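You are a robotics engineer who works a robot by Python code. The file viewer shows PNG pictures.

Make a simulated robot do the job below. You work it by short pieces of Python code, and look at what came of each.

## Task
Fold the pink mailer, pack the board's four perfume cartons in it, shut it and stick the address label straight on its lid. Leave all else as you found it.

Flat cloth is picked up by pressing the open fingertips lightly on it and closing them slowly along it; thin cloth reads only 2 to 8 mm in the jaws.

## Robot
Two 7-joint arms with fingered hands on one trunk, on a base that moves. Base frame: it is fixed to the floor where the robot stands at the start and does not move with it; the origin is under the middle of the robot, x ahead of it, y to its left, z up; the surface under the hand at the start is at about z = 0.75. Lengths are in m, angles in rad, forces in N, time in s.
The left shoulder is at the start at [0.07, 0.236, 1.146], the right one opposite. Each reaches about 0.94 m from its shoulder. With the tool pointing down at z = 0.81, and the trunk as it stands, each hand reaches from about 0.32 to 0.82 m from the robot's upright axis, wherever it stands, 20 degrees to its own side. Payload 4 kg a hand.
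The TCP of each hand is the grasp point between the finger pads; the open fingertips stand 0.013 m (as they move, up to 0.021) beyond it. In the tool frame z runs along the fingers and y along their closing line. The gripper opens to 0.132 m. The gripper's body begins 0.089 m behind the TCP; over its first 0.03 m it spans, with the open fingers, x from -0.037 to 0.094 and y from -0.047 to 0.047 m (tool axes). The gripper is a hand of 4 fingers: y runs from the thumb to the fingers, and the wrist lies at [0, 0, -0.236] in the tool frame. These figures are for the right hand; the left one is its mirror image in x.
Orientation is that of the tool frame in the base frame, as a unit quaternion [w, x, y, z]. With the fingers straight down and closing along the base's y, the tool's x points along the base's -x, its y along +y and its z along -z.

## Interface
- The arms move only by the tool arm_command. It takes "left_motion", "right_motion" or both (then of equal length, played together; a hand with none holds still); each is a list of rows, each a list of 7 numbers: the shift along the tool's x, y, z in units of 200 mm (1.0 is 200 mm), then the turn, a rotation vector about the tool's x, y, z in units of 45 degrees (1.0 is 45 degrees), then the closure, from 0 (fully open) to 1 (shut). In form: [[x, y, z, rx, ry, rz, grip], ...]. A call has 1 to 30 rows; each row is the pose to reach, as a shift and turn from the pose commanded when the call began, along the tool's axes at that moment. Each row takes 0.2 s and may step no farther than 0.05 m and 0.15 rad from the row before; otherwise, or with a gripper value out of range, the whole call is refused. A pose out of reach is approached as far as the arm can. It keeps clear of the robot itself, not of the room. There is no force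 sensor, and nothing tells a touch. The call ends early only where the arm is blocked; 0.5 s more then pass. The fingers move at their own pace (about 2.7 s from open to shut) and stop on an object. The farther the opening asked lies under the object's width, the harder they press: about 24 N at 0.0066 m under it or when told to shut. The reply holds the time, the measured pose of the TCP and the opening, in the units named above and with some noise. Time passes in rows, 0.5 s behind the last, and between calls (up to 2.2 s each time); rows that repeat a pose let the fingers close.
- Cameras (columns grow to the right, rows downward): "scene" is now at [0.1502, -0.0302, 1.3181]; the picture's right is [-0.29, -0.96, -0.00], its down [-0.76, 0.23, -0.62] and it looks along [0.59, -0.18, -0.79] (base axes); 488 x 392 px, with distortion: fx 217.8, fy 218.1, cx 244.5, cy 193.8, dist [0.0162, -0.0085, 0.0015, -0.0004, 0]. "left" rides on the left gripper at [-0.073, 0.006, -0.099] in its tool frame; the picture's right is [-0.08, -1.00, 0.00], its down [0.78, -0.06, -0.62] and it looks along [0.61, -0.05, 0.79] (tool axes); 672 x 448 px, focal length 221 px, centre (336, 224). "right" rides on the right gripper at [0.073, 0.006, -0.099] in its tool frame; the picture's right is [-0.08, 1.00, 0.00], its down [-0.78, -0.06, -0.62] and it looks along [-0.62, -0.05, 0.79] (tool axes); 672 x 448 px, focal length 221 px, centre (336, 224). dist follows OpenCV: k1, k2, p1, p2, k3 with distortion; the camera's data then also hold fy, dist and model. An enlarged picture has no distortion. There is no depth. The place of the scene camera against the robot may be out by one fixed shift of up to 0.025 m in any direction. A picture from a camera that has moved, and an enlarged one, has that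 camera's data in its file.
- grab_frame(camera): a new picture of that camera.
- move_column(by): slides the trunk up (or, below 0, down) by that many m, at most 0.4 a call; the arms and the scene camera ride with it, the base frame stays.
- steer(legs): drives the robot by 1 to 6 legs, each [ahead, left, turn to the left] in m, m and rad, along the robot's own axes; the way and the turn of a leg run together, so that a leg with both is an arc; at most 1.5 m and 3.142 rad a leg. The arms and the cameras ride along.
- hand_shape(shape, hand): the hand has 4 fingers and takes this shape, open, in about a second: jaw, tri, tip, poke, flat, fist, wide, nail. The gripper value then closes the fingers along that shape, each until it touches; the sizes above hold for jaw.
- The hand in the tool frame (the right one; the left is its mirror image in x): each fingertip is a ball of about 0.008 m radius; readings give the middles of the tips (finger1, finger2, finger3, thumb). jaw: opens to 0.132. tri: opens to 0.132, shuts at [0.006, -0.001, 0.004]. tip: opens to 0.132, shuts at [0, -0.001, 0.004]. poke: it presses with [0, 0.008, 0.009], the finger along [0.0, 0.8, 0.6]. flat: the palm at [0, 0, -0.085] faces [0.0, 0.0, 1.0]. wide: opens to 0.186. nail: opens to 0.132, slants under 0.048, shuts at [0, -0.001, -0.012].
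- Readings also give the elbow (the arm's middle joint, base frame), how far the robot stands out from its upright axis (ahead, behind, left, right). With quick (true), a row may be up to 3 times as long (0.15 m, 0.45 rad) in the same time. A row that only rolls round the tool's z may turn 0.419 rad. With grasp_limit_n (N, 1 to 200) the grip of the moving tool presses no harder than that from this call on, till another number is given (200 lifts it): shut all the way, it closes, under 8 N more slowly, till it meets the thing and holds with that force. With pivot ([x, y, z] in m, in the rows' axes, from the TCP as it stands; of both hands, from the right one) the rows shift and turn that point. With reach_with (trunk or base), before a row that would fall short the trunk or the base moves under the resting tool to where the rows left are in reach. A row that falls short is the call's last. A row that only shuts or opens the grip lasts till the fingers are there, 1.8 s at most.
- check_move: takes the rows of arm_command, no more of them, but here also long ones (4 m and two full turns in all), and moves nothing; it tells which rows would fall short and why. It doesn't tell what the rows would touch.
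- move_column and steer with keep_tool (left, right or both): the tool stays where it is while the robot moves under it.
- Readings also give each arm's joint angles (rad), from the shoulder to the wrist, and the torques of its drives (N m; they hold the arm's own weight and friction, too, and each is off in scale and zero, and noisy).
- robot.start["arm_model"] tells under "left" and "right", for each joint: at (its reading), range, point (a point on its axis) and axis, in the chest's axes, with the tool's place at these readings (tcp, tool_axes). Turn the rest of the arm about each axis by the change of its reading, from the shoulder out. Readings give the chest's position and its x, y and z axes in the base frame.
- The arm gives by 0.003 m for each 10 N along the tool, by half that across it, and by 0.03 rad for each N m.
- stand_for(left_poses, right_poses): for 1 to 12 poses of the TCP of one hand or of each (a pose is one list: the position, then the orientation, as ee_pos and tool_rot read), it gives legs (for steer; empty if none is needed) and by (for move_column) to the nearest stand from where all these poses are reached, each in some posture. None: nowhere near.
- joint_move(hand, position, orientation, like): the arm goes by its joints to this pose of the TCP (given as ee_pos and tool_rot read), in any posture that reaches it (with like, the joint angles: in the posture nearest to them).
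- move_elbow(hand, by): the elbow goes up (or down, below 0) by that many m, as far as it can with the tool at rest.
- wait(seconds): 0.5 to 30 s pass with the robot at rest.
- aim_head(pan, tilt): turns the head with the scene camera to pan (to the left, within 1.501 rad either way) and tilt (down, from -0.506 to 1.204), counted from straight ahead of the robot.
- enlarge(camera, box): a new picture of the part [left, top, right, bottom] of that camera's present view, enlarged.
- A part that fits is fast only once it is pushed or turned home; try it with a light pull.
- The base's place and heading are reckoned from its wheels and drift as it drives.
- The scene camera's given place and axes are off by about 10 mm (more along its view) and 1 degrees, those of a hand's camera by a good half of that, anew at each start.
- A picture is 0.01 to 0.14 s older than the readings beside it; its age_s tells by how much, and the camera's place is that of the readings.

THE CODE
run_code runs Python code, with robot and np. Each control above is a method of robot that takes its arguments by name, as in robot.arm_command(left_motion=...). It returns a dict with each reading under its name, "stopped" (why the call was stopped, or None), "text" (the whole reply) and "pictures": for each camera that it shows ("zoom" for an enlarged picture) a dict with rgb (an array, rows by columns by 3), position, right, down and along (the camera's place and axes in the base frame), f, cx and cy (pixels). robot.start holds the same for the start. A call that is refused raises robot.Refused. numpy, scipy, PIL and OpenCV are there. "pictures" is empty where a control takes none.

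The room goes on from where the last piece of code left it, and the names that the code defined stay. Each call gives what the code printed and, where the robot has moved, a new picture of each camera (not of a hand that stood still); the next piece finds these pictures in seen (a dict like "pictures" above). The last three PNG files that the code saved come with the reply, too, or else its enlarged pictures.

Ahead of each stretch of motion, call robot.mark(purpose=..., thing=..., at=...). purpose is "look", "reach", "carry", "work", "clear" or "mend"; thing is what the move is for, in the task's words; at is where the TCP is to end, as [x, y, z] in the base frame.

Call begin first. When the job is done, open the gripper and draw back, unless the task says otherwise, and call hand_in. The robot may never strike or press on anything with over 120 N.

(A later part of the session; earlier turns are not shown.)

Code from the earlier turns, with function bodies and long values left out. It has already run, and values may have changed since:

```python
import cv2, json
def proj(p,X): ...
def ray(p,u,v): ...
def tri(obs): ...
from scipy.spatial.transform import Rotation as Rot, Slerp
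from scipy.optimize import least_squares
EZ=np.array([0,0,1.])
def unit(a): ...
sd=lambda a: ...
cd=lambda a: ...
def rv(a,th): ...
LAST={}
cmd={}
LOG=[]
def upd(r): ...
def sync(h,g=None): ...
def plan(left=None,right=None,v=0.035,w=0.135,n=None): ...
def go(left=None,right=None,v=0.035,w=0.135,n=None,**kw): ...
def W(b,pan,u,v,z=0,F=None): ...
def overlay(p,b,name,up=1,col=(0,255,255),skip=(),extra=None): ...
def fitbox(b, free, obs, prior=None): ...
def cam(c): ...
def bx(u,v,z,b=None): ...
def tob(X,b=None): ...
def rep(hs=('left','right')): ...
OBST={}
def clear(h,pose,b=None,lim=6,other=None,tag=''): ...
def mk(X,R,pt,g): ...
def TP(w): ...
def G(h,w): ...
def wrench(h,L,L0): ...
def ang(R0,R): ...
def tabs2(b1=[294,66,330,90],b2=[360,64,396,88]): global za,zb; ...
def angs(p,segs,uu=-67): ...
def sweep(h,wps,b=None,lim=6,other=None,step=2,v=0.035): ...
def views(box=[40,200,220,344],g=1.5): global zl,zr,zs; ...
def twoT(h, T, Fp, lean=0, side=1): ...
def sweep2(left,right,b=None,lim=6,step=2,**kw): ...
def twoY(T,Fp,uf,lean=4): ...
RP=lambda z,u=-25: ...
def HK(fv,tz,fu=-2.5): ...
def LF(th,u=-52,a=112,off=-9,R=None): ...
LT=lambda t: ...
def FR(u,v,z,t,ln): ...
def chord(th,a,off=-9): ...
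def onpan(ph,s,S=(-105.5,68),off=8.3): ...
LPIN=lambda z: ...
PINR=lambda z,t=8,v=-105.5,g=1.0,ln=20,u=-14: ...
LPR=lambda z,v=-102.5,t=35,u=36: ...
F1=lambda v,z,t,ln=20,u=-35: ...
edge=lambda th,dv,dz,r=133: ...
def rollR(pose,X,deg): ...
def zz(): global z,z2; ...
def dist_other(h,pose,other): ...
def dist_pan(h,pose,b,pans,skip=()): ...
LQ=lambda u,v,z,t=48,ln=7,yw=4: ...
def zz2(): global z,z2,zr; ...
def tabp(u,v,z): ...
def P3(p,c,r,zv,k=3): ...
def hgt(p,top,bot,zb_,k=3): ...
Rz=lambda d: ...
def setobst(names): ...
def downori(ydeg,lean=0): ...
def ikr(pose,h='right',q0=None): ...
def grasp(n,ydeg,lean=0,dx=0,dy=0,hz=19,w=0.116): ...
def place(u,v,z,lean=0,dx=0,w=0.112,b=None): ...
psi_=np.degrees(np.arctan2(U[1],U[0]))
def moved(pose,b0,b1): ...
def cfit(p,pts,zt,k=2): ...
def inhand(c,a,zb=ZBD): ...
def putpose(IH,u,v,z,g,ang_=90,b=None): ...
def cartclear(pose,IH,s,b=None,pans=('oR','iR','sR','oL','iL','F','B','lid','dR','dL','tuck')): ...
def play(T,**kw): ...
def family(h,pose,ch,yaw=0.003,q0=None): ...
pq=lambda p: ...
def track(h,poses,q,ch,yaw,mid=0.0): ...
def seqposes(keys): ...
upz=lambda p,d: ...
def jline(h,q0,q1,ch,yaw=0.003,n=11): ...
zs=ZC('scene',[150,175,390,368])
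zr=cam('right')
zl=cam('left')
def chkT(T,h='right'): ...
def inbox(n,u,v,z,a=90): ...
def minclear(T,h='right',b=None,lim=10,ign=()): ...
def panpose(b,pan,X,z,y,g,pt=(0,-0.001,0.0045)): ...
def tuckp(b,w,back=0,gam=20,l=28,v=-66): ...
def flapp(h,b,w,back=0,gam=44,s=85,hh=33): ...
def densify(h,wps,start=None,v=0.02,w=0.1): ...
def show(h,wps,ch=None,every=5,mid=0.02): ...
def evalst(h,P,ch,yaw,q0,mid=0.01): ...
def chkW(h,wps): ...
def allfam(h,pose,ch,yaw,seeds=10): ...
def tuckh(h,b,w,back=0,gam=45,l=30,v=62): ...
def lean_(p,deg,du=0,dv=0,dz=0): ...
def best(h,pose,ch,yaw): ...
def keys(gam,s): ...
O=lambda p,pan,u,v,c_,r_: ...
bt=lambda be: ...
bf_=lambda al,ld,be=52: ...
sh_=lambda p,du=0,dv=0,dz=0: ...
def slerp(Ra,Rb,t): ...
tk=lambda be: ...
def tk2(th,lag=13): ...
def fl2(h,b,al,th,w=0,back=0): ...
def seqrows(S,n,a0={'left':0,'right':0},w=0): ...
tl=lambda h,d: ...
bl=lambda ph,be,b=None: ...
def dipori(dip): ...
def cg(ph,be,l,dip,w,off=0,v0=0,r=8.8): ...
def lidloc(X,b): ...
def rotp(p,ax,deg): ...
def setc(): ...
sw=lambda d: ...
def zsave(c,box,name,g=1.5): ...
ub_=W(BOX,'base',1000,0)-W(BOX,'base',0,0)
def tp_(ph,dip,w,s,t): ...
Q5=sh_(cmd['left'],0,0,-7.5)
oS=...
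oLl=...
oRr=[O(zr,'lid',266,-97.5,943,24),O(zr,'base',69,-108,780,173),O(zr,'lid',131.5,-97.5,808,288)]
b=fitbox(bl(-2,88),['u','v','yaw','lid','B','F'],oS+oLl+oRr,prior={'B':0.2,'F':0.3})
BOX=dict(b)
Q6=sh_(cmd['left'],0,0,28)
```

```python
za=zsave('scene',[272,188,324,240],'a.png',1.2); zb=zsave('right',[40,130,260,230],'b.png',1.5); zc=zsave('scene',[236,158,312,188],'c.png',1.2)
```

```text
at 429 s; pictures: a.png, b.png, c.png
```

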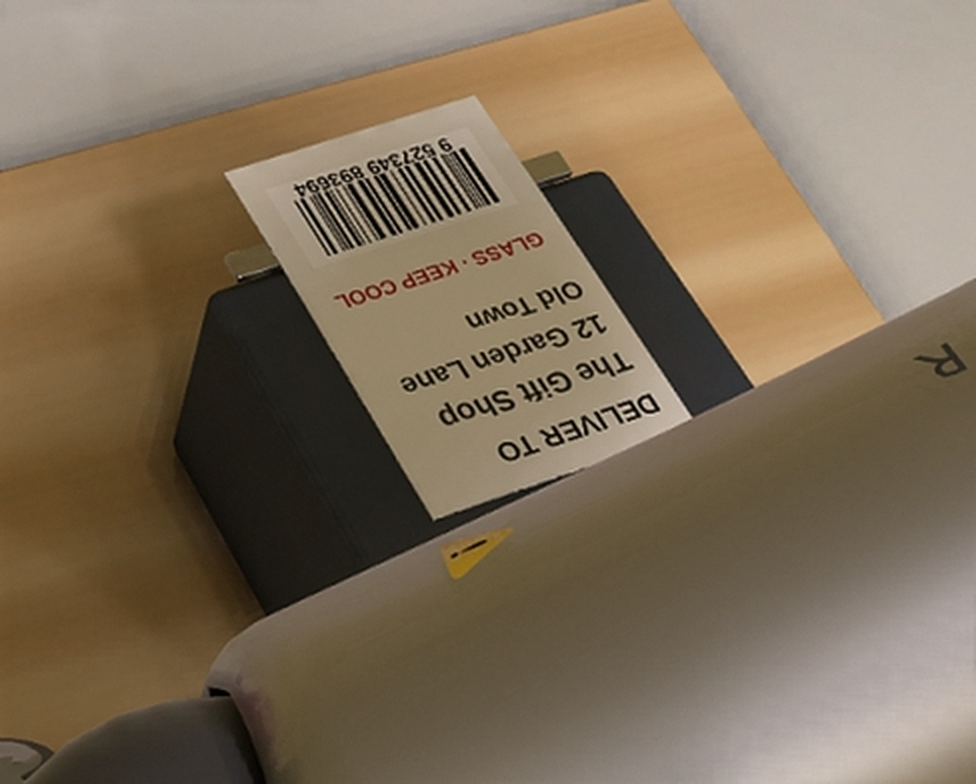

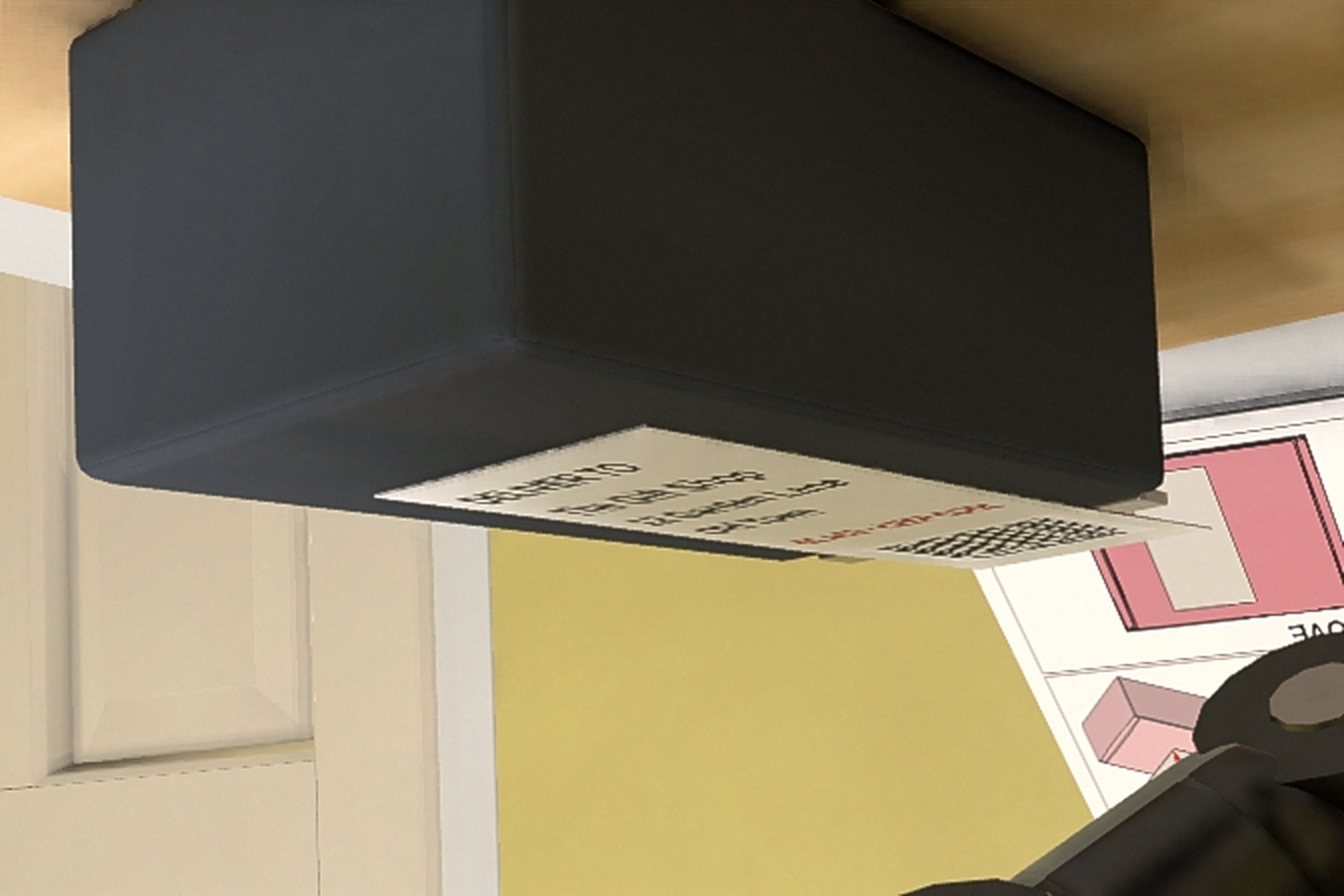

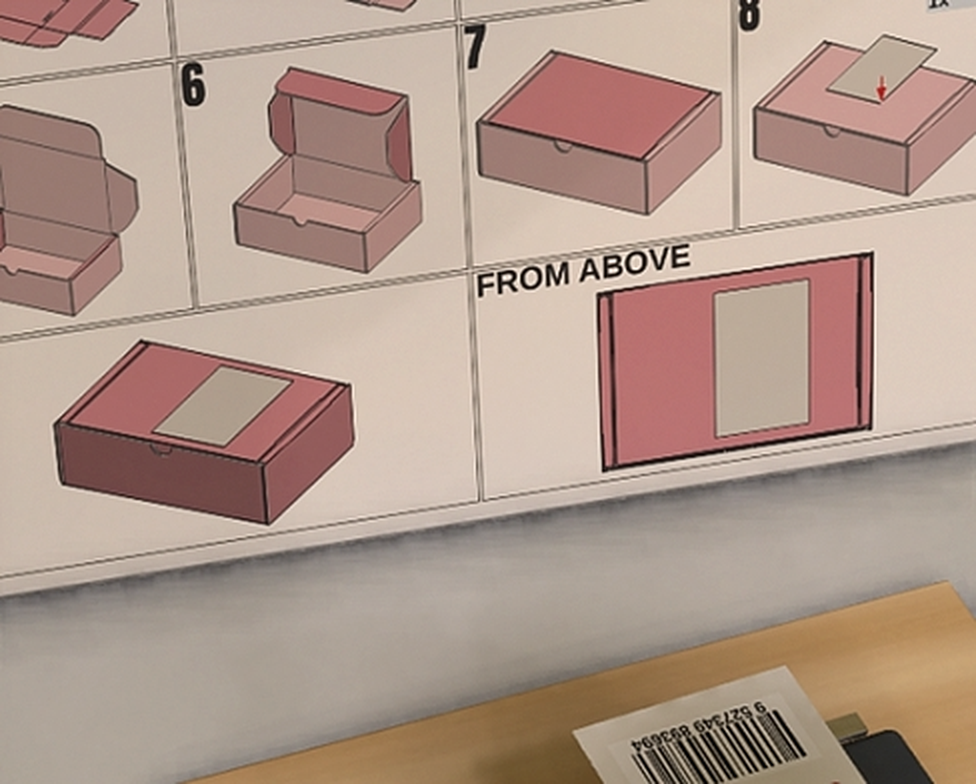

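```python
h2=lambda p,c_,r_:(p,(c_+.5)/2,(r_+.5)/2)
for nme,a_,b_ in (('FL',(224,172),(1213,528)),('FR',(475,96),(975,569)),('NL',(435,520),(645,426)),('barL',(225,256),(1166,492)),('dispFL',(210,295),(1162,482)),('dispFLbot',(174,442),(1146,148))):
    X,e=tri([h2(za,*a_),h2(zb,*b_)]); print(nme,np.round(X,4),np.round(e,4))
for nme,a_ in (('FL',(224,172)),('FR',(475,96)),('NL',(435,520)),('barL far',(225,256)),('barL near',(239,281)),('barR far',(559,152)),('barR near',(571,177)),('dispFR',(608,172)),('dispFL',(210,295))):
    print(nme,np.round(P3(za,*a_,0.8335,2),4))
# card: homography of the 'from above' picture
src=np.float32([(597,294),(873,252),(872,429),(604,471)]); dst=np.float32([(71,110),(71,-110),(-71,-110),(-71,110)])
Hc=cv2.getPerspectiveTransform(src,dst); print(np.round(cv2.perspectiveTransform(np.float32([[(713,293),(808,278),(809,423),(717,438)]]),Hc)[0],1))
zf=cam('scene')
for nme,a_ in (('card BL',(229.5,189.5)),('card BR',(315,176)),('table FR',(364,248))): print(nme,np.round(P3(zf,*a_,0.7526,1),3))
print(LAST['stands out'],LAST['robot x, y, heading'])
```

```text
FL [ 0.56   -0.4173  0.8346] [0.0006 0.0006]
FR [ 0.5646 -0.4929  0.835 ] [0.0013 0.0013]
NL [ 0.4457 -0.4263  0.8354] [0.0006 0.0006]
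barL [ 0.5361 -0.4085  0.8317] [0.0009 0.0009]
dispFL [ 0.5249 -0.3996  0.8328] [0.0009 0.0009]
dispFLbot [ 0.5246 -0.399   0.7626] [0.0005 0.0005]
FL [ 0.5612 -0.4174  0.8335]
FR [ 0.5667 -0.493   0.8335]
NL [ 0.4472 -0.4268  0.8335]
barL far [ 0.5356 -0.4072  0.8335]
barL near [ 0.5272 -0.4077  0.8335]
barR far [ 0.543  -0.5066  0.8335]
barR near [ 0.5344 -0.506   0.8335]
dispFR [ 0.5333 -0.5163  0.8335]
dispFL [ 0.5251 -0.3987  0.8335]
[[ 58.   18.2]
 [ 58.4 -57.8]
 [-57.9 -58.1]
 [-58.4  17.4]]
card BL [ 0.729 -0.247  0.753]
card BR [ 0.698 -0.67   0.753]
table FR [ 0.309 -0.673  0.753]
[0.559, 0.288, 0.365, 0.501] [-0.0586, -0.0846, -0.006]
at 429 s; pictures: none, as the robot has not moved
```

```python
LA=4.5; LC=np.array([0.563,-0.4552,0.8345]); RL=Rz(LA)
def labobst():
    OBST['disp']=(LC+RL@np.array([-0.0355-0.0535,0,-0.0395]),RL,np.array([53.5,59,38.]))
    OBST['label']=(LC+RL@np.array([-0.057,0,0]),RL,np.array([57,38,0.3]))
    OBST['bar']=(LC+RL@np.array([-0.030,0,-0.004]),RL,np.array([6,50,3.]))
labobst()
def sideori(head,dip):
    z=np.array([cd(head)*cd(dip),sd(head)*cd(dip),-sd(dip)]); y=unit(EZ-z*z[2]); return np.c_[np.cross(y,z),y,z]
def lpick(w,back=0,dip=25,yw=10,a=-10,b_=-26):
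    R=sideori(LA+90+yw,dip); X=LC+RL@np.array([a,b_,0])/1000; hd=unit(np.r_[R[:2,2],0])
    return (X-R@np.array([0,0,0.004])-hd*back/1000,R,G('right',w))
for w_ in (0.002,0.02,0.03): clear('right',lpick(w_),BOX,14,tag=str(w_))
clear('right',lpick(0.03,35),BOX,14)
hb=psi_+BOX['yaw']
Rput=(bx(50,-42,92),sideori(hb+100,36),1.0)
def pinori(tilt,dip=85): return rv(ub_,np.radians(-tilt))@dipori(dip)
print(np.round(pinori(25)[:,2],2))
Lpin=mk(bx(3,11,74),pinori(25),TP(0.068),G('left',0.068))
KR=[lpick(0.03,40),lpick(0.002),Rput]; KL=[Lpin,sh_(Lpin,45,-60,0),sh_(Lpin,-50,0,0)]
for (x,y,yaw,z) in ((-0.05,-0.30,0.0,1.26),(-0.05,-0.36,0.0,1.26),(-0.05,-0.30,0.2,1.26),(-0.05,-0.36,0.2,1.26),(-0.05,-0.36,0.2,1.365),(-0.04,-0.36,0.35,1.365),(-0.04,-0.30,0.35,1.365),(-0.05,-0.25,0.2,1.26),(-0.04,-0.42,0.35,1.365)):
    c_=np.array([x+.005,y,z]); print((x,y,yaw,z),'R',np.round([best('right',p_,c_,yaw)[0] for p_ in KR],2),'L',np.round([best('left',p_,c_,yaw)[0] for p_ in KL],2))
```

```text
0.002 [143, -389, 84] f1T-disp:1 f1T-label:-1 f2T-label:-1 f3T-label:6 thT-label:1 f1T-bar:1 f2T-bar:8 thT-bar:6
0.02 [143, -389, 84] f1T-disp:9 f1T-label:8 f2T-label:8 f3T-label:11 thT-label:9 f1T-bar:9 f2T-bar:13 thT-bar:10
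0.03 [143, -389, 84] f1T-disp:14 f1T-label:12 f2T-label:12 thT-label:13 f1T-bar:13 thT-bar:13
 [158, -421, 84] f1T-bar:14
[ 0.01 -0.43 -0.9 ]
(-0.05, -0.3, 0.0, 1.26) R [-0.26 -0.01  0.32] L [0.49 0.48 0.51]
(-0.05, -0.36, 0.0, 1.26) R [-0.01  0.13  0.16] L [0.47 0.47 0.49]
(-0.05, -0.3, 0.2, 1.26) R [-0.    0.13  0.62] L [0.45 0.46 0.46]
(-0.05, -0.36, 0.2, 1.26) R [0.14 0.31 0.47] L [0.43 0.44 0.44]
(-0.05, -0.36, 0.2, 1.365) R [-9.    0.04  0.33] L [0.5  0.5  0.51]
(-0.04, -0.36, 0.35, 1.365) R [0.06 0.2  0.57] L [0.44 0.37 0.48]
(-0.04, -0.3, 0.35, 1.365) R [-0.2   0.05  0.72] L [0.46 0.3  0.5 ]
(-0.05, -0.25, 0.2, 1.26) R [-0.16  0.    0.74] L [0.46 0.47 0.47]
(-0.04, -0.42, 0.35, 1.365) R [0.2  0.33 0.41] L [0.41 0.4  0.45]
at 429 s; pictures: none, as the robot has not moved
```

```python
b0=np.array(LAST['robot x, y, heading']); tgt=np.array([-0.04,-0.42,0.35])
mh=(b0[2]+tgt[2])/2; dd=tgt[:2]-b0[:2]; leg=[float(dd@[np.cos(mh),np.sin(mh)]),float(dd@[-np.sin(mh),np.cos(mh)]),float(tgt[2]-b0[2])]; print(leg)
def ride(p,b0,b1):
    Rd=Rz(np.degrees(b1[2]-b0[2])); return (Rd@(p[0]-np.r_[b0[:2],0])+np.r_[b1[:2],0],Rd@p[1],p[2])
PP=[ride(cmd['right'],b0,b0+(tgt-b0)*s) for s in np.linspace(0,1,12)]
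print(minclear(PP,'right',dict(BOX,tuck=88),25))
```

```text
[-0.03907922978889089, -0.3336344313752809, 0.356]
99
at 429 s; pictures: none, as the robot has not moved
```

```python
BOX=dict(BOX,tuck=86,dL=88,dR=88)
robot.mark(purpose='reach',thing='address label',at=PP[-1][0].tolist())
r=upd(robot.steer(legs=[leg],keep_tool='left')); LOG.append({k_:v_ for k_,v_ in r.items() if k_!='pictures'})
b1=np.array(LAST['robot x, y, heading']); print(b1,r['stopped'],r['text'][:300])
cmd['right']=list(ride(cmd['right'],b0,b1))
rep(); print(LAST['chest position'],LAST['chest axes'])
views([135,130,435,370])
```

```text
[-0.0414 -0.4155  0.357 ] None time: 436.8
left_ee_pos: [0.4283, -0.0466, 0.847]
left_tool_rot: [0.028, -0.638, 0.769, -0.033]
left_grip_width: 0.0687
left_shape: wide
left_fingertips: [[-0.0234, 0.0421, 0.0046], [0.0001, 0.0428, 0.0054], [0.0235, 0.0418, 0.0062], [-0.0003, -0.044, 0.0038]]
left_joint angles: [1.457, 0.501, -2.08
left t=436.8 tcp(box) [-61.9  19.1  94.4] err [-2.9  1.4 -0.1] rot [0.06 0.04 0.09] w 0.0687 elb [0.188 0.07  1.311] q [ 1.46  0.5  -2.08  1.43 -0.92 -0.06 -1.16]
   tool [[-23.4, 42.1, 4.6], [0.1, 42.8, 5.4], [23.5, 41.8, 6.2], [-0.3, -44.0, 3.8]]
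   box [[-103.4, 42.6, 86.2], [-104.1, 19.1, 85.3], [-103.1, -4.3, 84.6], [-17.8, 19.2, 94.4]] tq [24.17, 2.06, 9.38, -0.08, 0.22, 0.12, 0.2]
right t=436.8 tcp(box) [  26.  -319.2  139.7] err [ 3.3 -4.8 -0.6] rot [ 0.09  0.08 -0.4 ] w 0.0291 elb [ 0.414 -0.702  1.216] q [ 1.09  0.65 -2.03  2.09 -0.34 -1.56  0.87]
   tool [[22.7, 23.4, 6.3], [-0.1, 22.0, 5.6], [-22.0, 23.9, 4.4], [0.2, -24.9, 4.8]]
   box [[9.3, -299.7, 118.7], [23.4, -296.9, 136.4], [35.5, -291.3, 153.9], [36.9, -341.8, 136.1]] tq [13.46, 1.61, 5.3, 4.71, 0.52, -0.65, -0.01]
[-0.0338, -0.4144, 1.3661] [[0.9377, 0.3475, -0.0036], [-0.3475, 0.9377, -0.0001], [0.0034, 0.0013, 1.0]]
at 437 s; pictures: scene, right, s.png, r.png, l.png
```

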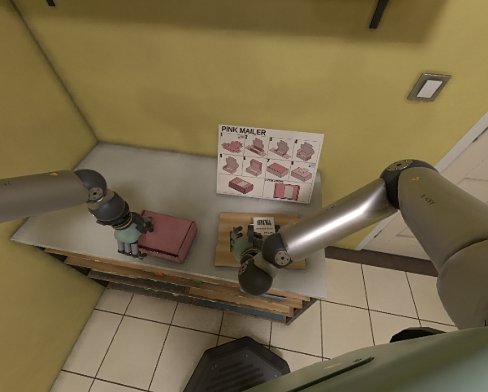

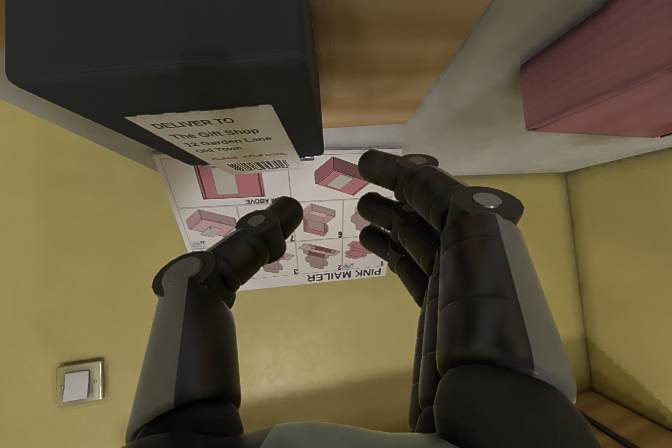

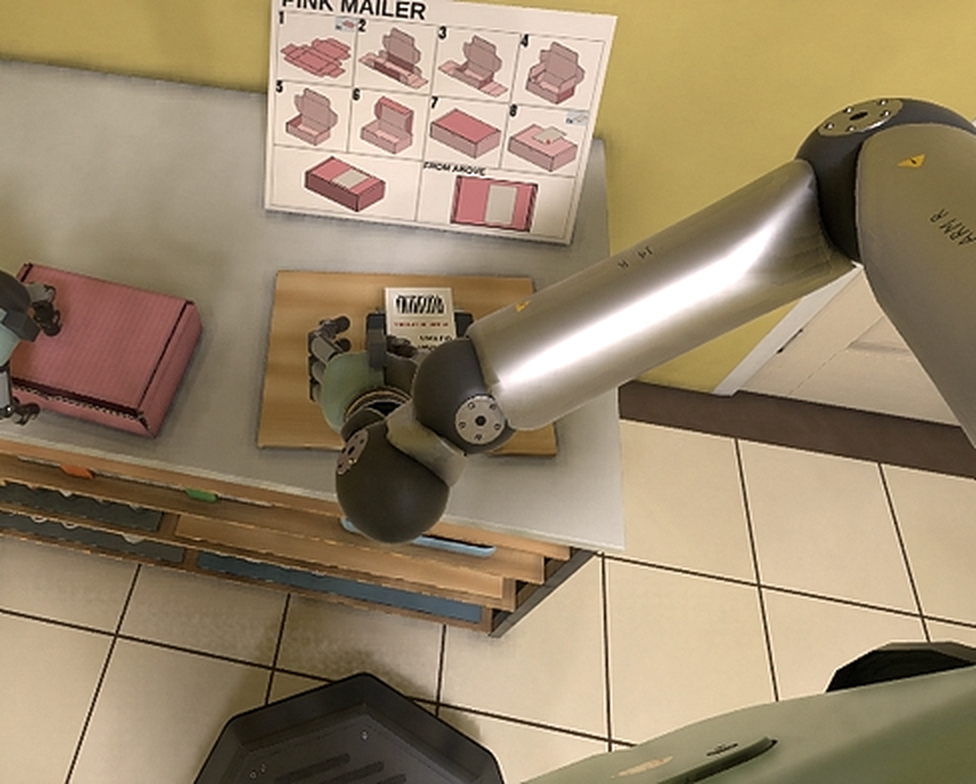

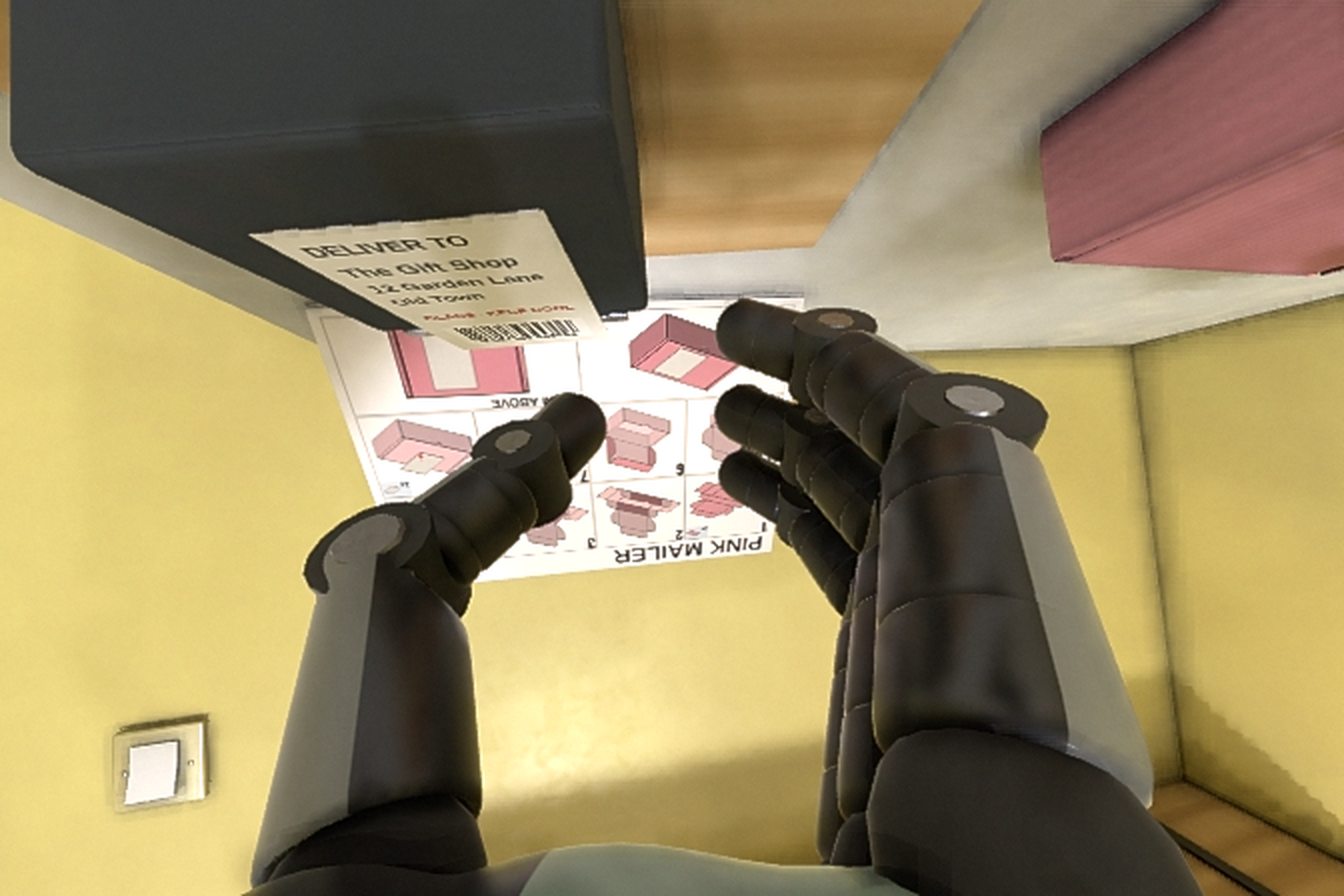

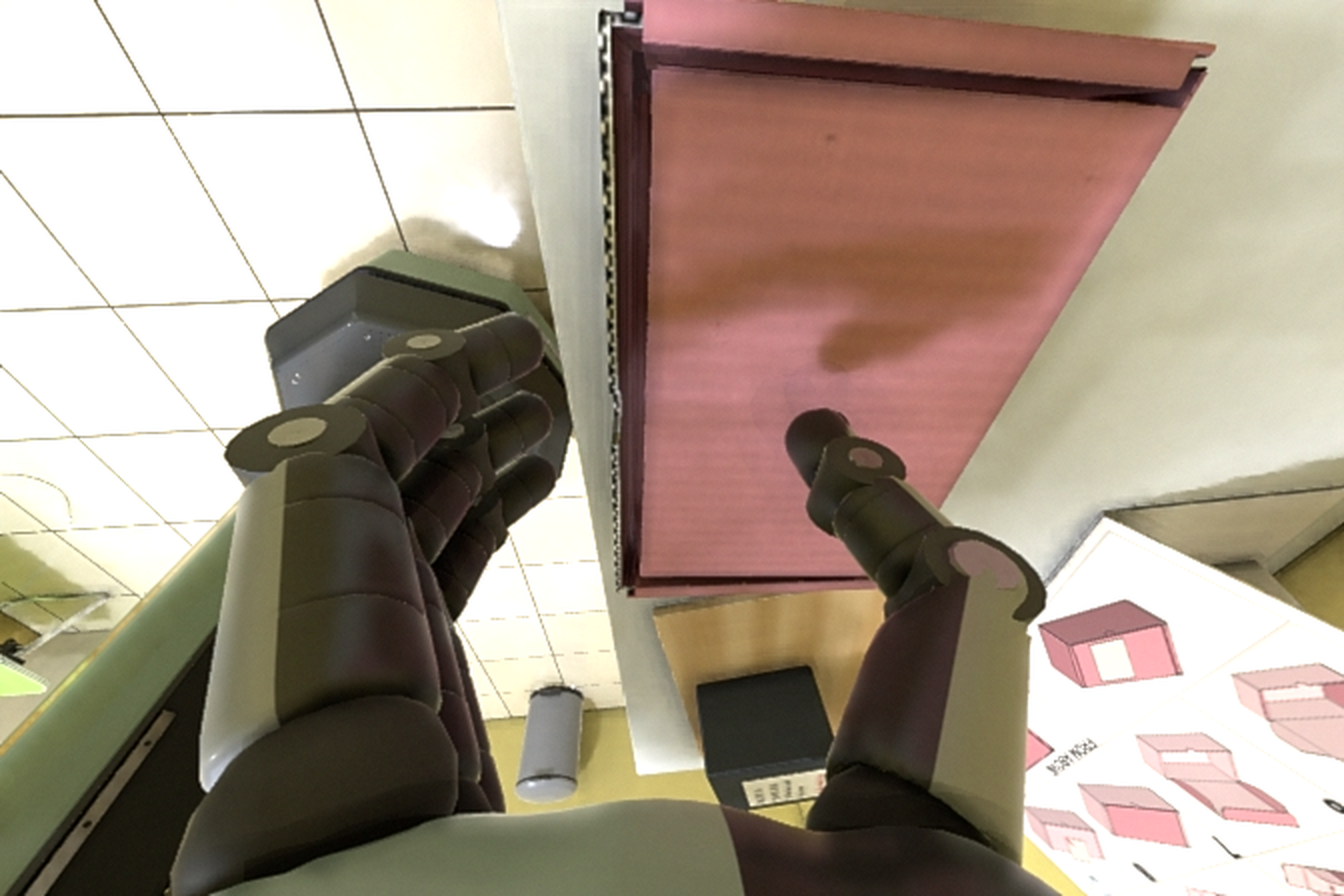

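```python
for h in cmd: sync(h)
za=zsave('scene',[244,205,290,242],'a.png',1.2); zb=zsave('right',[110,85,330,195],'b.png',1.3); zc=zsave('scene',[128,200,208,266],'c.png',1.4)
```

```text
at 437 s; pictures: a.png, b.png, c.png
```

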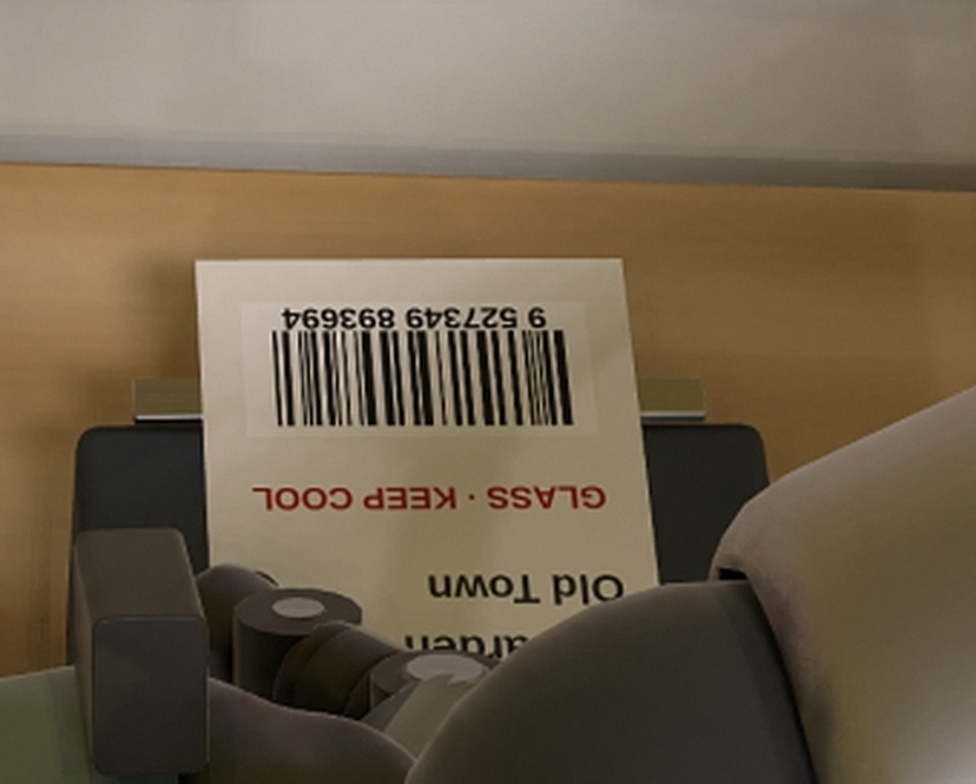

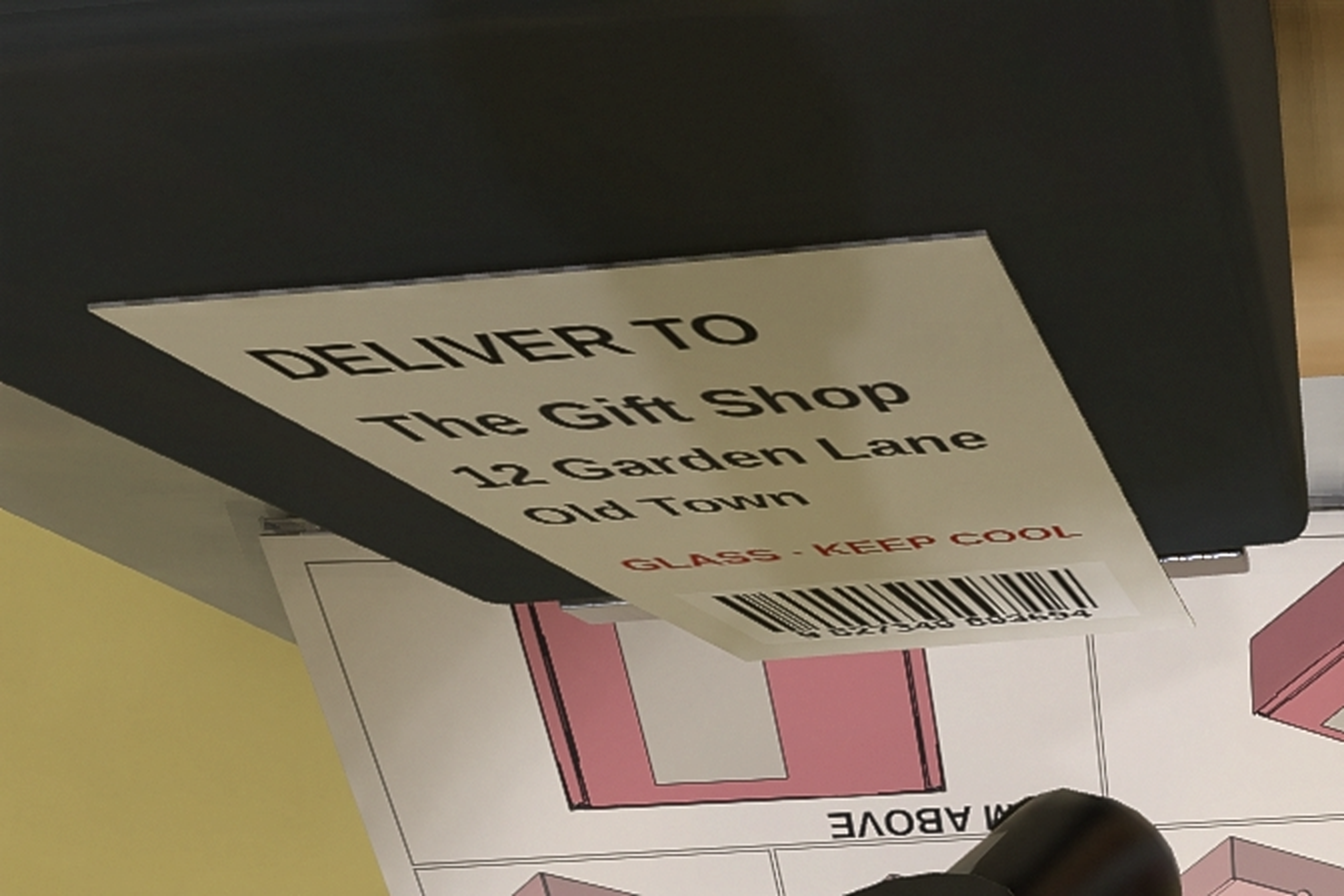

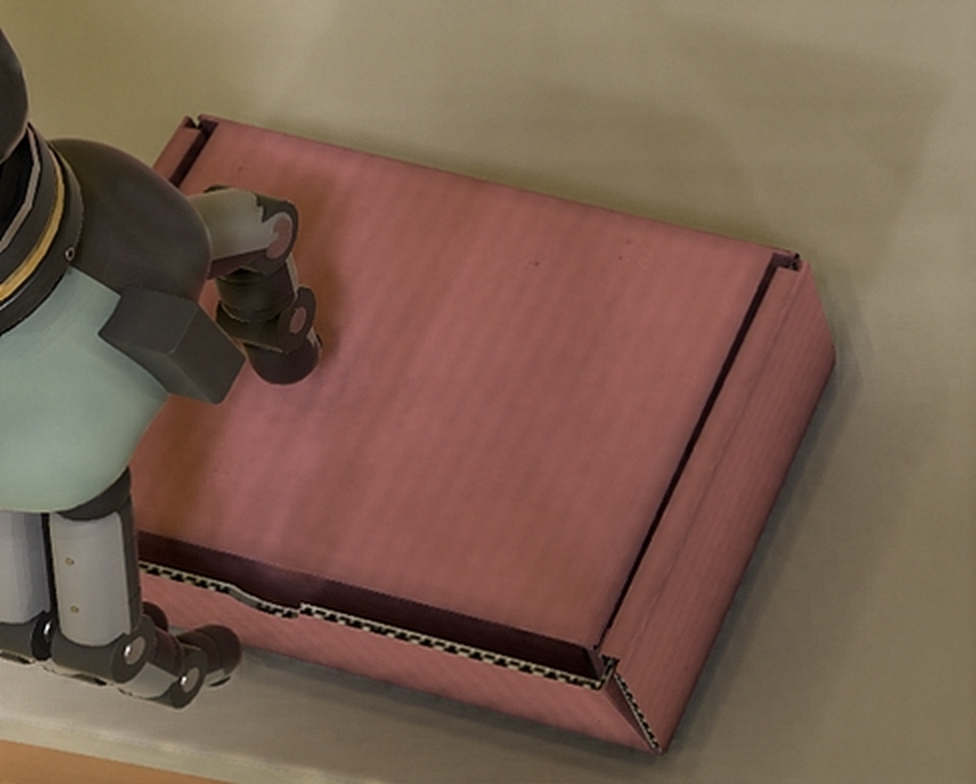

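```python
LW,LLn=0.0762,0.1143
CORN={'FL':(0,LW/2),'FR':(0,-LW/2),'NL':(-LLn,LW/2),'NR':(-LLn,-LW/2)}
def fitlab(obs,X0,R0,flat=True):
    def pose(x):
        rvv=np.r_[0,0,x[3]] if flat else x[3:6]
        return X0+x[:3],Rot.from_rotvec(rvv).as_matrix()@R0
    def rs(x):
        X,R=pose(x); return np.ravel([(proj(p,X+R@np.r_[CORN[k] if isinstance(k,str) else k,0])[0]-[(c_+.5)/2,(r_+.5)/2])*221/p['f'] for p,k,c_,r_ in obs])
    s=least_squares(rs,np.zeros(4 if flat else 6),x_scale=[.01]*3+[.1]*(1 if flat else 3)); X,R=pose(s.x)
    print(np.round(X,4),'yaw %.1f'%np.degrees(np.arctan2(R[1,0],R[0,0])),'n',np.round(R[:,2],3),'res',np.round(np.linalg.norm(s.fun.reshape(-1,2),axis=1),2)); return X,R
oA=[(za,'FL',195,261),(za,'FR',622,258)]; oB=[(zb,'NR',88,309),(zb,'NL',988,236),(zb,'FL',1196,626),(zb,'FR',750,662)]
fitlab(oB,LC,RL); X,R=fitlab(oA+oB,LC,RL)
oS=[O(zc,'B',131.5,105.3,200,116),O(zc,'B',131.5,-105.3,797,252),O(zc,'lid',266,-97.5,598,649),O(zc,'F',-132,-105.3,600,686),O(zc,'base',-69,-108,664,754),O(zc,'base',69,-108,836,358)]
oLl=[O(zl,'lid',266,97.5,653,68),O(zl,'lid',266,-97.5,641,577),O(zl,'lid',131.5,97.5,1187,108),O(zl,'B',131.5,105.3,1207,70),O(zl,'F',-132,105.3,604,11),O(zl,'F',-132,-105.3,619,591)]
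fitbox(BOX,['u','v','yaw'],oS); fitbox(BOX,['u','v','yaw'],oLl); b=fitbox(BOX,['u','v','yaw','lid'],oS+oLl)
```

```text
[ 0.5636 -0.4503  0.8348] yaw 4.9 n [0. 0. 1.] res [0.29 0.54 0.5  0.64]
[ 0.5636 -0.4501  0.8348] yaw 5.0 n [0. 0. 1.] res [1.5  1.59 0.45 0.59 0.57 0.57]
{'u': -101.9, 'v': -161.2, 'yaw': -3.5} res [1.3 2.9 1.3 2.  1.7 3.3]
{'u': -104.1, 'v': -163.9, 'yaw': -3.5} res [2.4 2.4 3.9 1.9 0.6 1.6]
{'u': -103.5, 'v': -163.2, 'yaw': -3.2, 'lid': 94.9} res [4.4 5.3 2.6 4.1 2.3 4.3 3.6 1.9 3.3 3.8 1.2 1.8]
at 437 s; pictures: none, as the robot has not moved
```

```python
LC=np.array([0.5636,-0.4502,0.8345]); LA=5.0; RL=Rz(LA); labobst()
BOX=dict(BOX,u=-103.5,v=-163.3,yaw=-3.5,lid=95.8); setobst([])
ub_=W(BOX,'base',1000,0)-W(BOX,'base',0,0); vb_=W(BOX,'base',0,1000)-W(BOX,'base',0,0)
OBST['card']=(np.array([0.775,-0.455,0.90]),Rz(-4.2)@rv(np.array([0,1.,0]),np.radians(22)),np.array([3,215,160.]))
Pp=lpick(0.026,40); R0=cmd['right'][1]
m1=(np.array([0.505,-0.455,0.915]),slerp(R0,Pp[1],0.4),Pp[2]); m2=(np.array([0.565,-0.53,0.875]),slerp(R0,Pp[1],0.85),Pp[2])
Lw=mk(bx(3,50,118),pinori(25),TP(0.068),G('left',0.068))
T=plan(right=[m1,m2,Pp],left=[Lw])
print(len(T['right']))
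for h in T: print(h,minclear(T[h],h,BOX,14)); chkT(T[h],h)
Rput=(bx(50,-42,92),sideori(psi_+BOX['yaw']+100,36),1.0)
chkW('right',[m1,m2,Pp,lpick(0.002),upz(lpick(0.002),0.08),upz(Rput,0.06),Rput,sh_(Rput,0,-50,10)]);
```

```text
12
left 99
every row is in reach
 [160, -427, 84] f1T-disp:14 f1T-bar:14
right 14
every row is in reach
right every row is in reach
right fingertips at the last pose, as now bent (base frame): [[0.495, -0.152, 0.87], [0.518, -0.154, 0.87], [0.541, -0.153, 0.871], [0.518, -0.182, 0.833]]
at 437 s; pictures: scene
```

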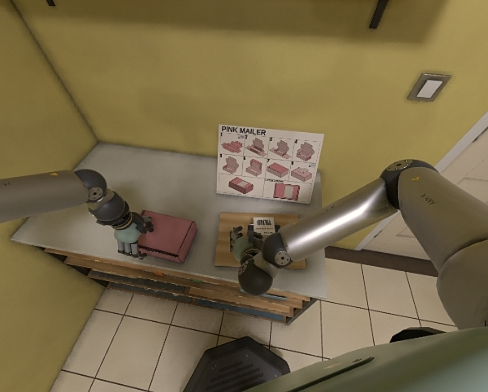

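```python
robot.mark(purpose='reach',thing='address label',at=Pp[0].tolist())
play(T); rep()
views([244,196,314,252])
```

```text
left t=439.6 tcp(box) [-39.7  49.4 118.2] err [ 1.4 -0.7  0.1] rot [-0.   -0.09 -0.12] w 0.0687 elb [0.188 0.069 1.303] q [ 1.41  0.5  -2.06  0.98 -0.88  0.61 -1.47]
   tool [[-23.4, 42.1, 4.6], [0.1, 42.8, 5.4], [23.5, 41.8, 6.2], [-0.3, -44.0, 3.8]]
   box [[-81.2, 67.2, 100.8], [-81.9, 45.6, 109.9], [-80.9, 24.0, 119.2], [4.5, 49.6, 118.2]] tq [25.49, 2.19, 8.23, -1.02, 0.26, 0.41, 0.31]
right t=439.6 tcp(box) [ 160.3 -428.4   83.1] err [ 0.7 -1.3 -0.5] rot [0.11 0.38 0.08] w 0.0262 elb [ 0.378 -0.757  1.203] q [ 0.93  0.8  -1.94  0.76  0.13  1.26  0.86]
   tool [[22.7, 21.9, 6.4], [-0.1, 22.0, 5.6], [-22.9, 20.6, 5.0], [-0.5, -22.6, 3.5]]
   box [[133.4, -424.4, 100.4], [154.4, -415.3, 100.7], [175.5, -406.7, 99.6], [163.3, -433.9, 61.1]] tq [16.52, 8.19, 3.81, -1.45, 0.84, 0.53, -0.05]
at 440 s; pictures: scene, right, left, s.png, r.png, l.png
```

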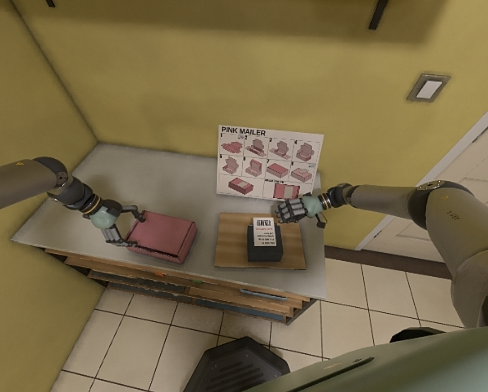

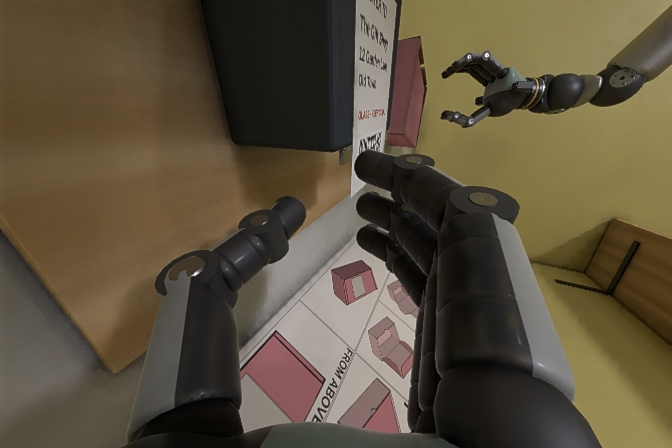

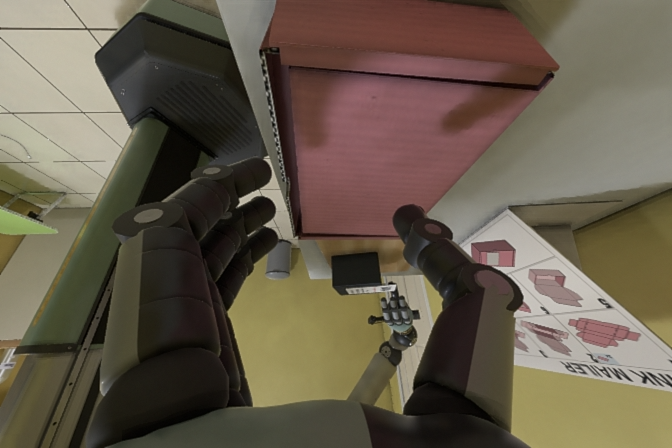

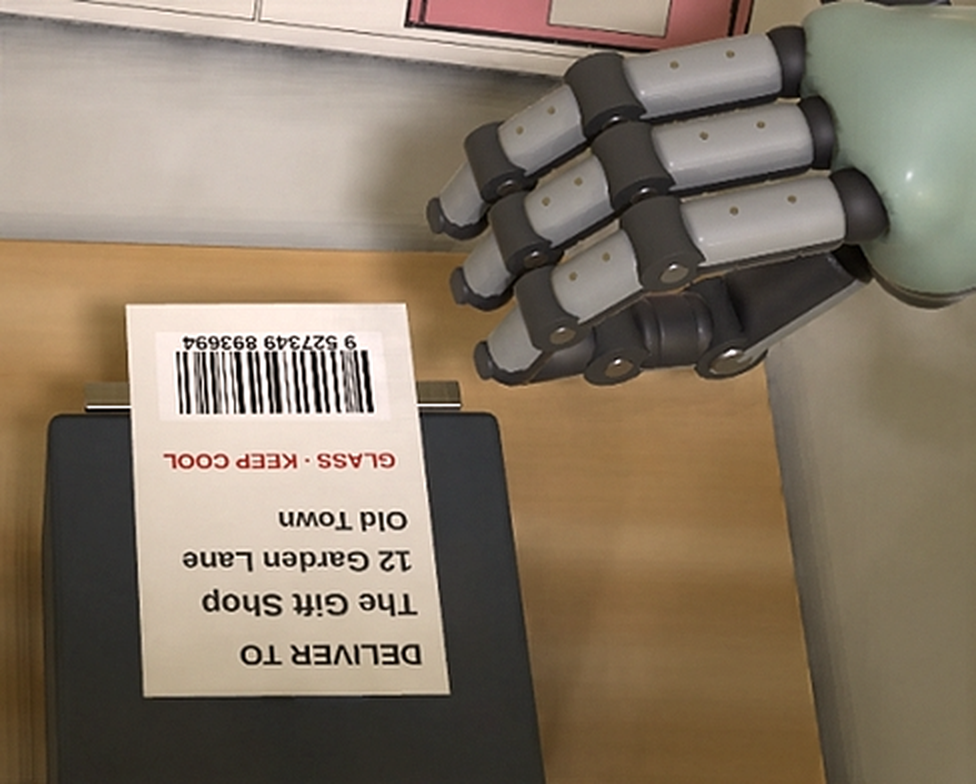

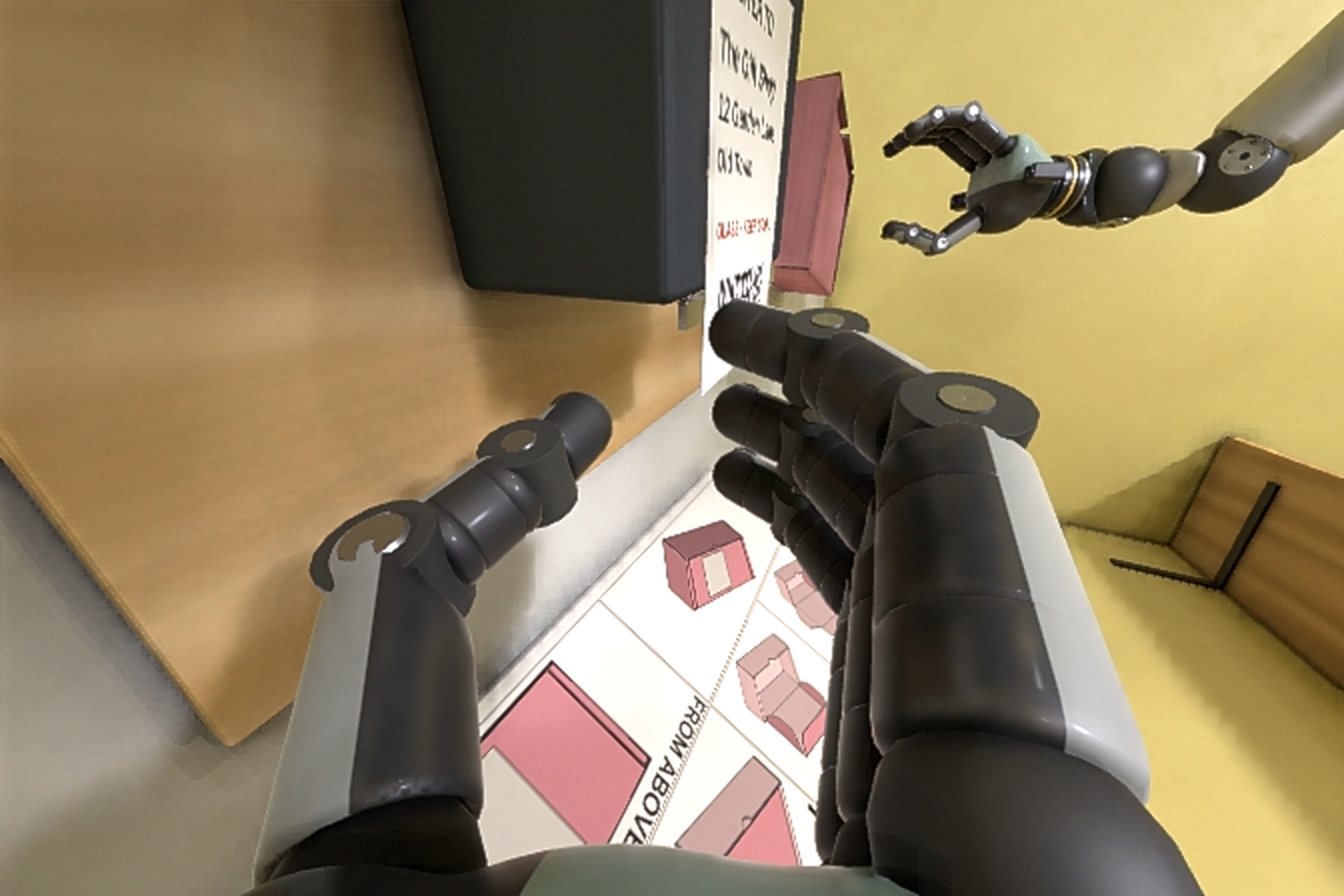

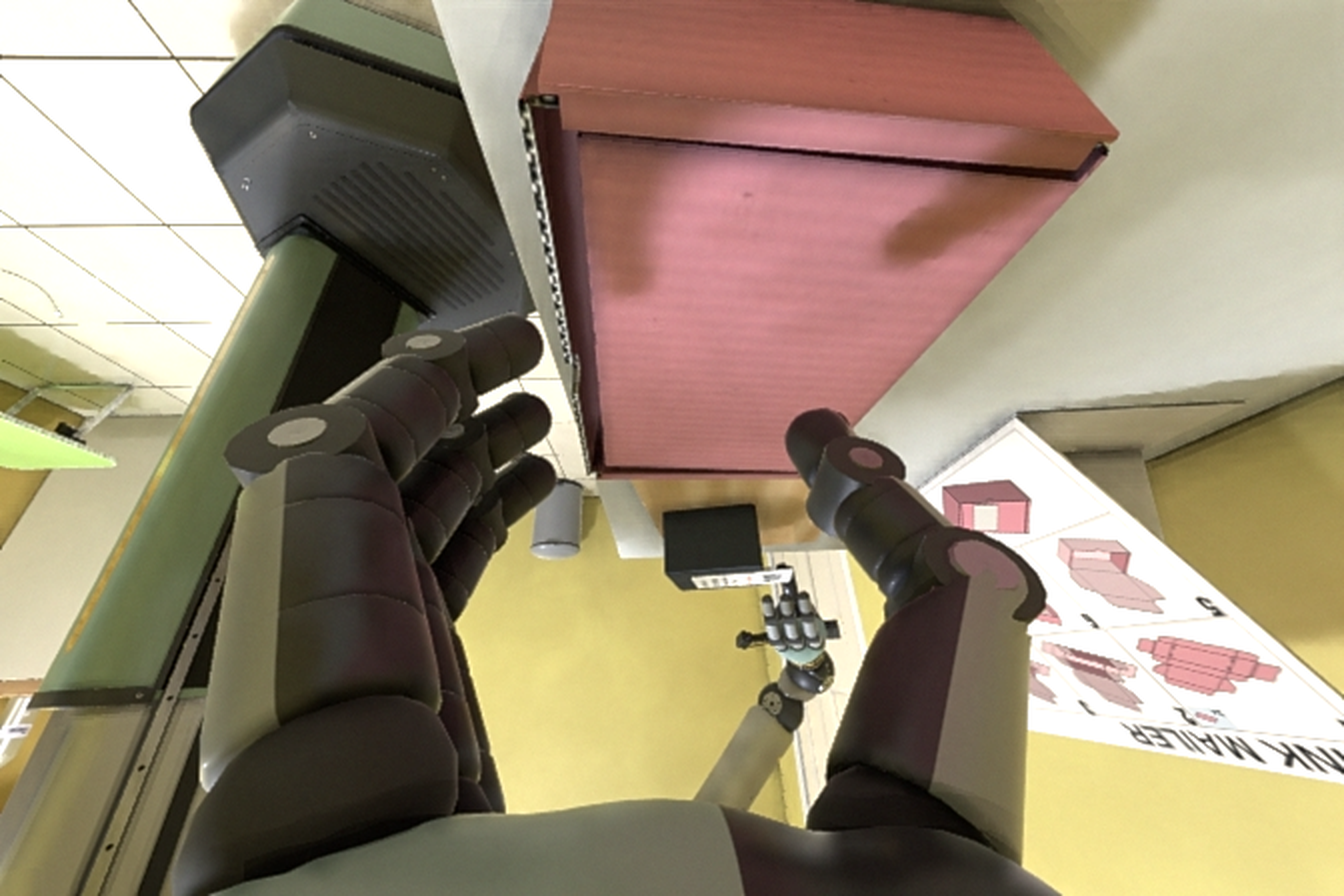

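```python
oA=[(zs,'FL',126,305),(zs,'FR',405,304),(zs,'NL',144,696),(zs,'NR',450,694)]; oB=[(zr,'FR',703,394)]
X,R=fitlab(oA+oB*3,LC,RL)
print(np.round(P3(zr,703,394,0.8345,2),4), np.round(LC+RL@np.r_[CORN['FR'],0],4))
o,d=ray(zr,703.5/2,394.5/2); Xfr=LC+RL@np.r_[CORN['FR'],0]; v_=Xfr-o; print('miss',np.round((v_-d*(v_@d))*1000,1))
Pk=lambda w,back=0:lpick(w,back,20,10,-11,-25)
for w_ in (0.0,0.02): clear('right',Pk(w_),BOX,12,tag=str(w_))
T=plan(right=[Pk(0.024,12),Pk(0.02)],v=0.015); print(minclear(T['right'],'right',BOX,6)); chkT(T['right'])
```

```text
[ 0.5658 -0.4458  0.8333] yaw 4.3 n [0. 0. 1.] res [0.43 0.62 0.79 0.96 0.18 0.18 0.18]
[ 0.5675 -0.4871  0.8345] [ 0.5669 -0.4882  0.8345]
miss [-0.2 -0.1 -0.4]
0.0 [141, -390, 83] f1T-disp:1 f1T-label:-1 f2T-label:-1 f3T-label:5 thT-label:0 f1T-bar:0 f2T-bar:7 thT-bar:5
0.02 [141, -390, 83] f1T-disp:10 f1T-label:8 f2T-label:8 f3T-label:11 thT-label:9 f1T-bar:10 thT-bar:9
99
every row is in reach
at 440 s; pictures: scene
```

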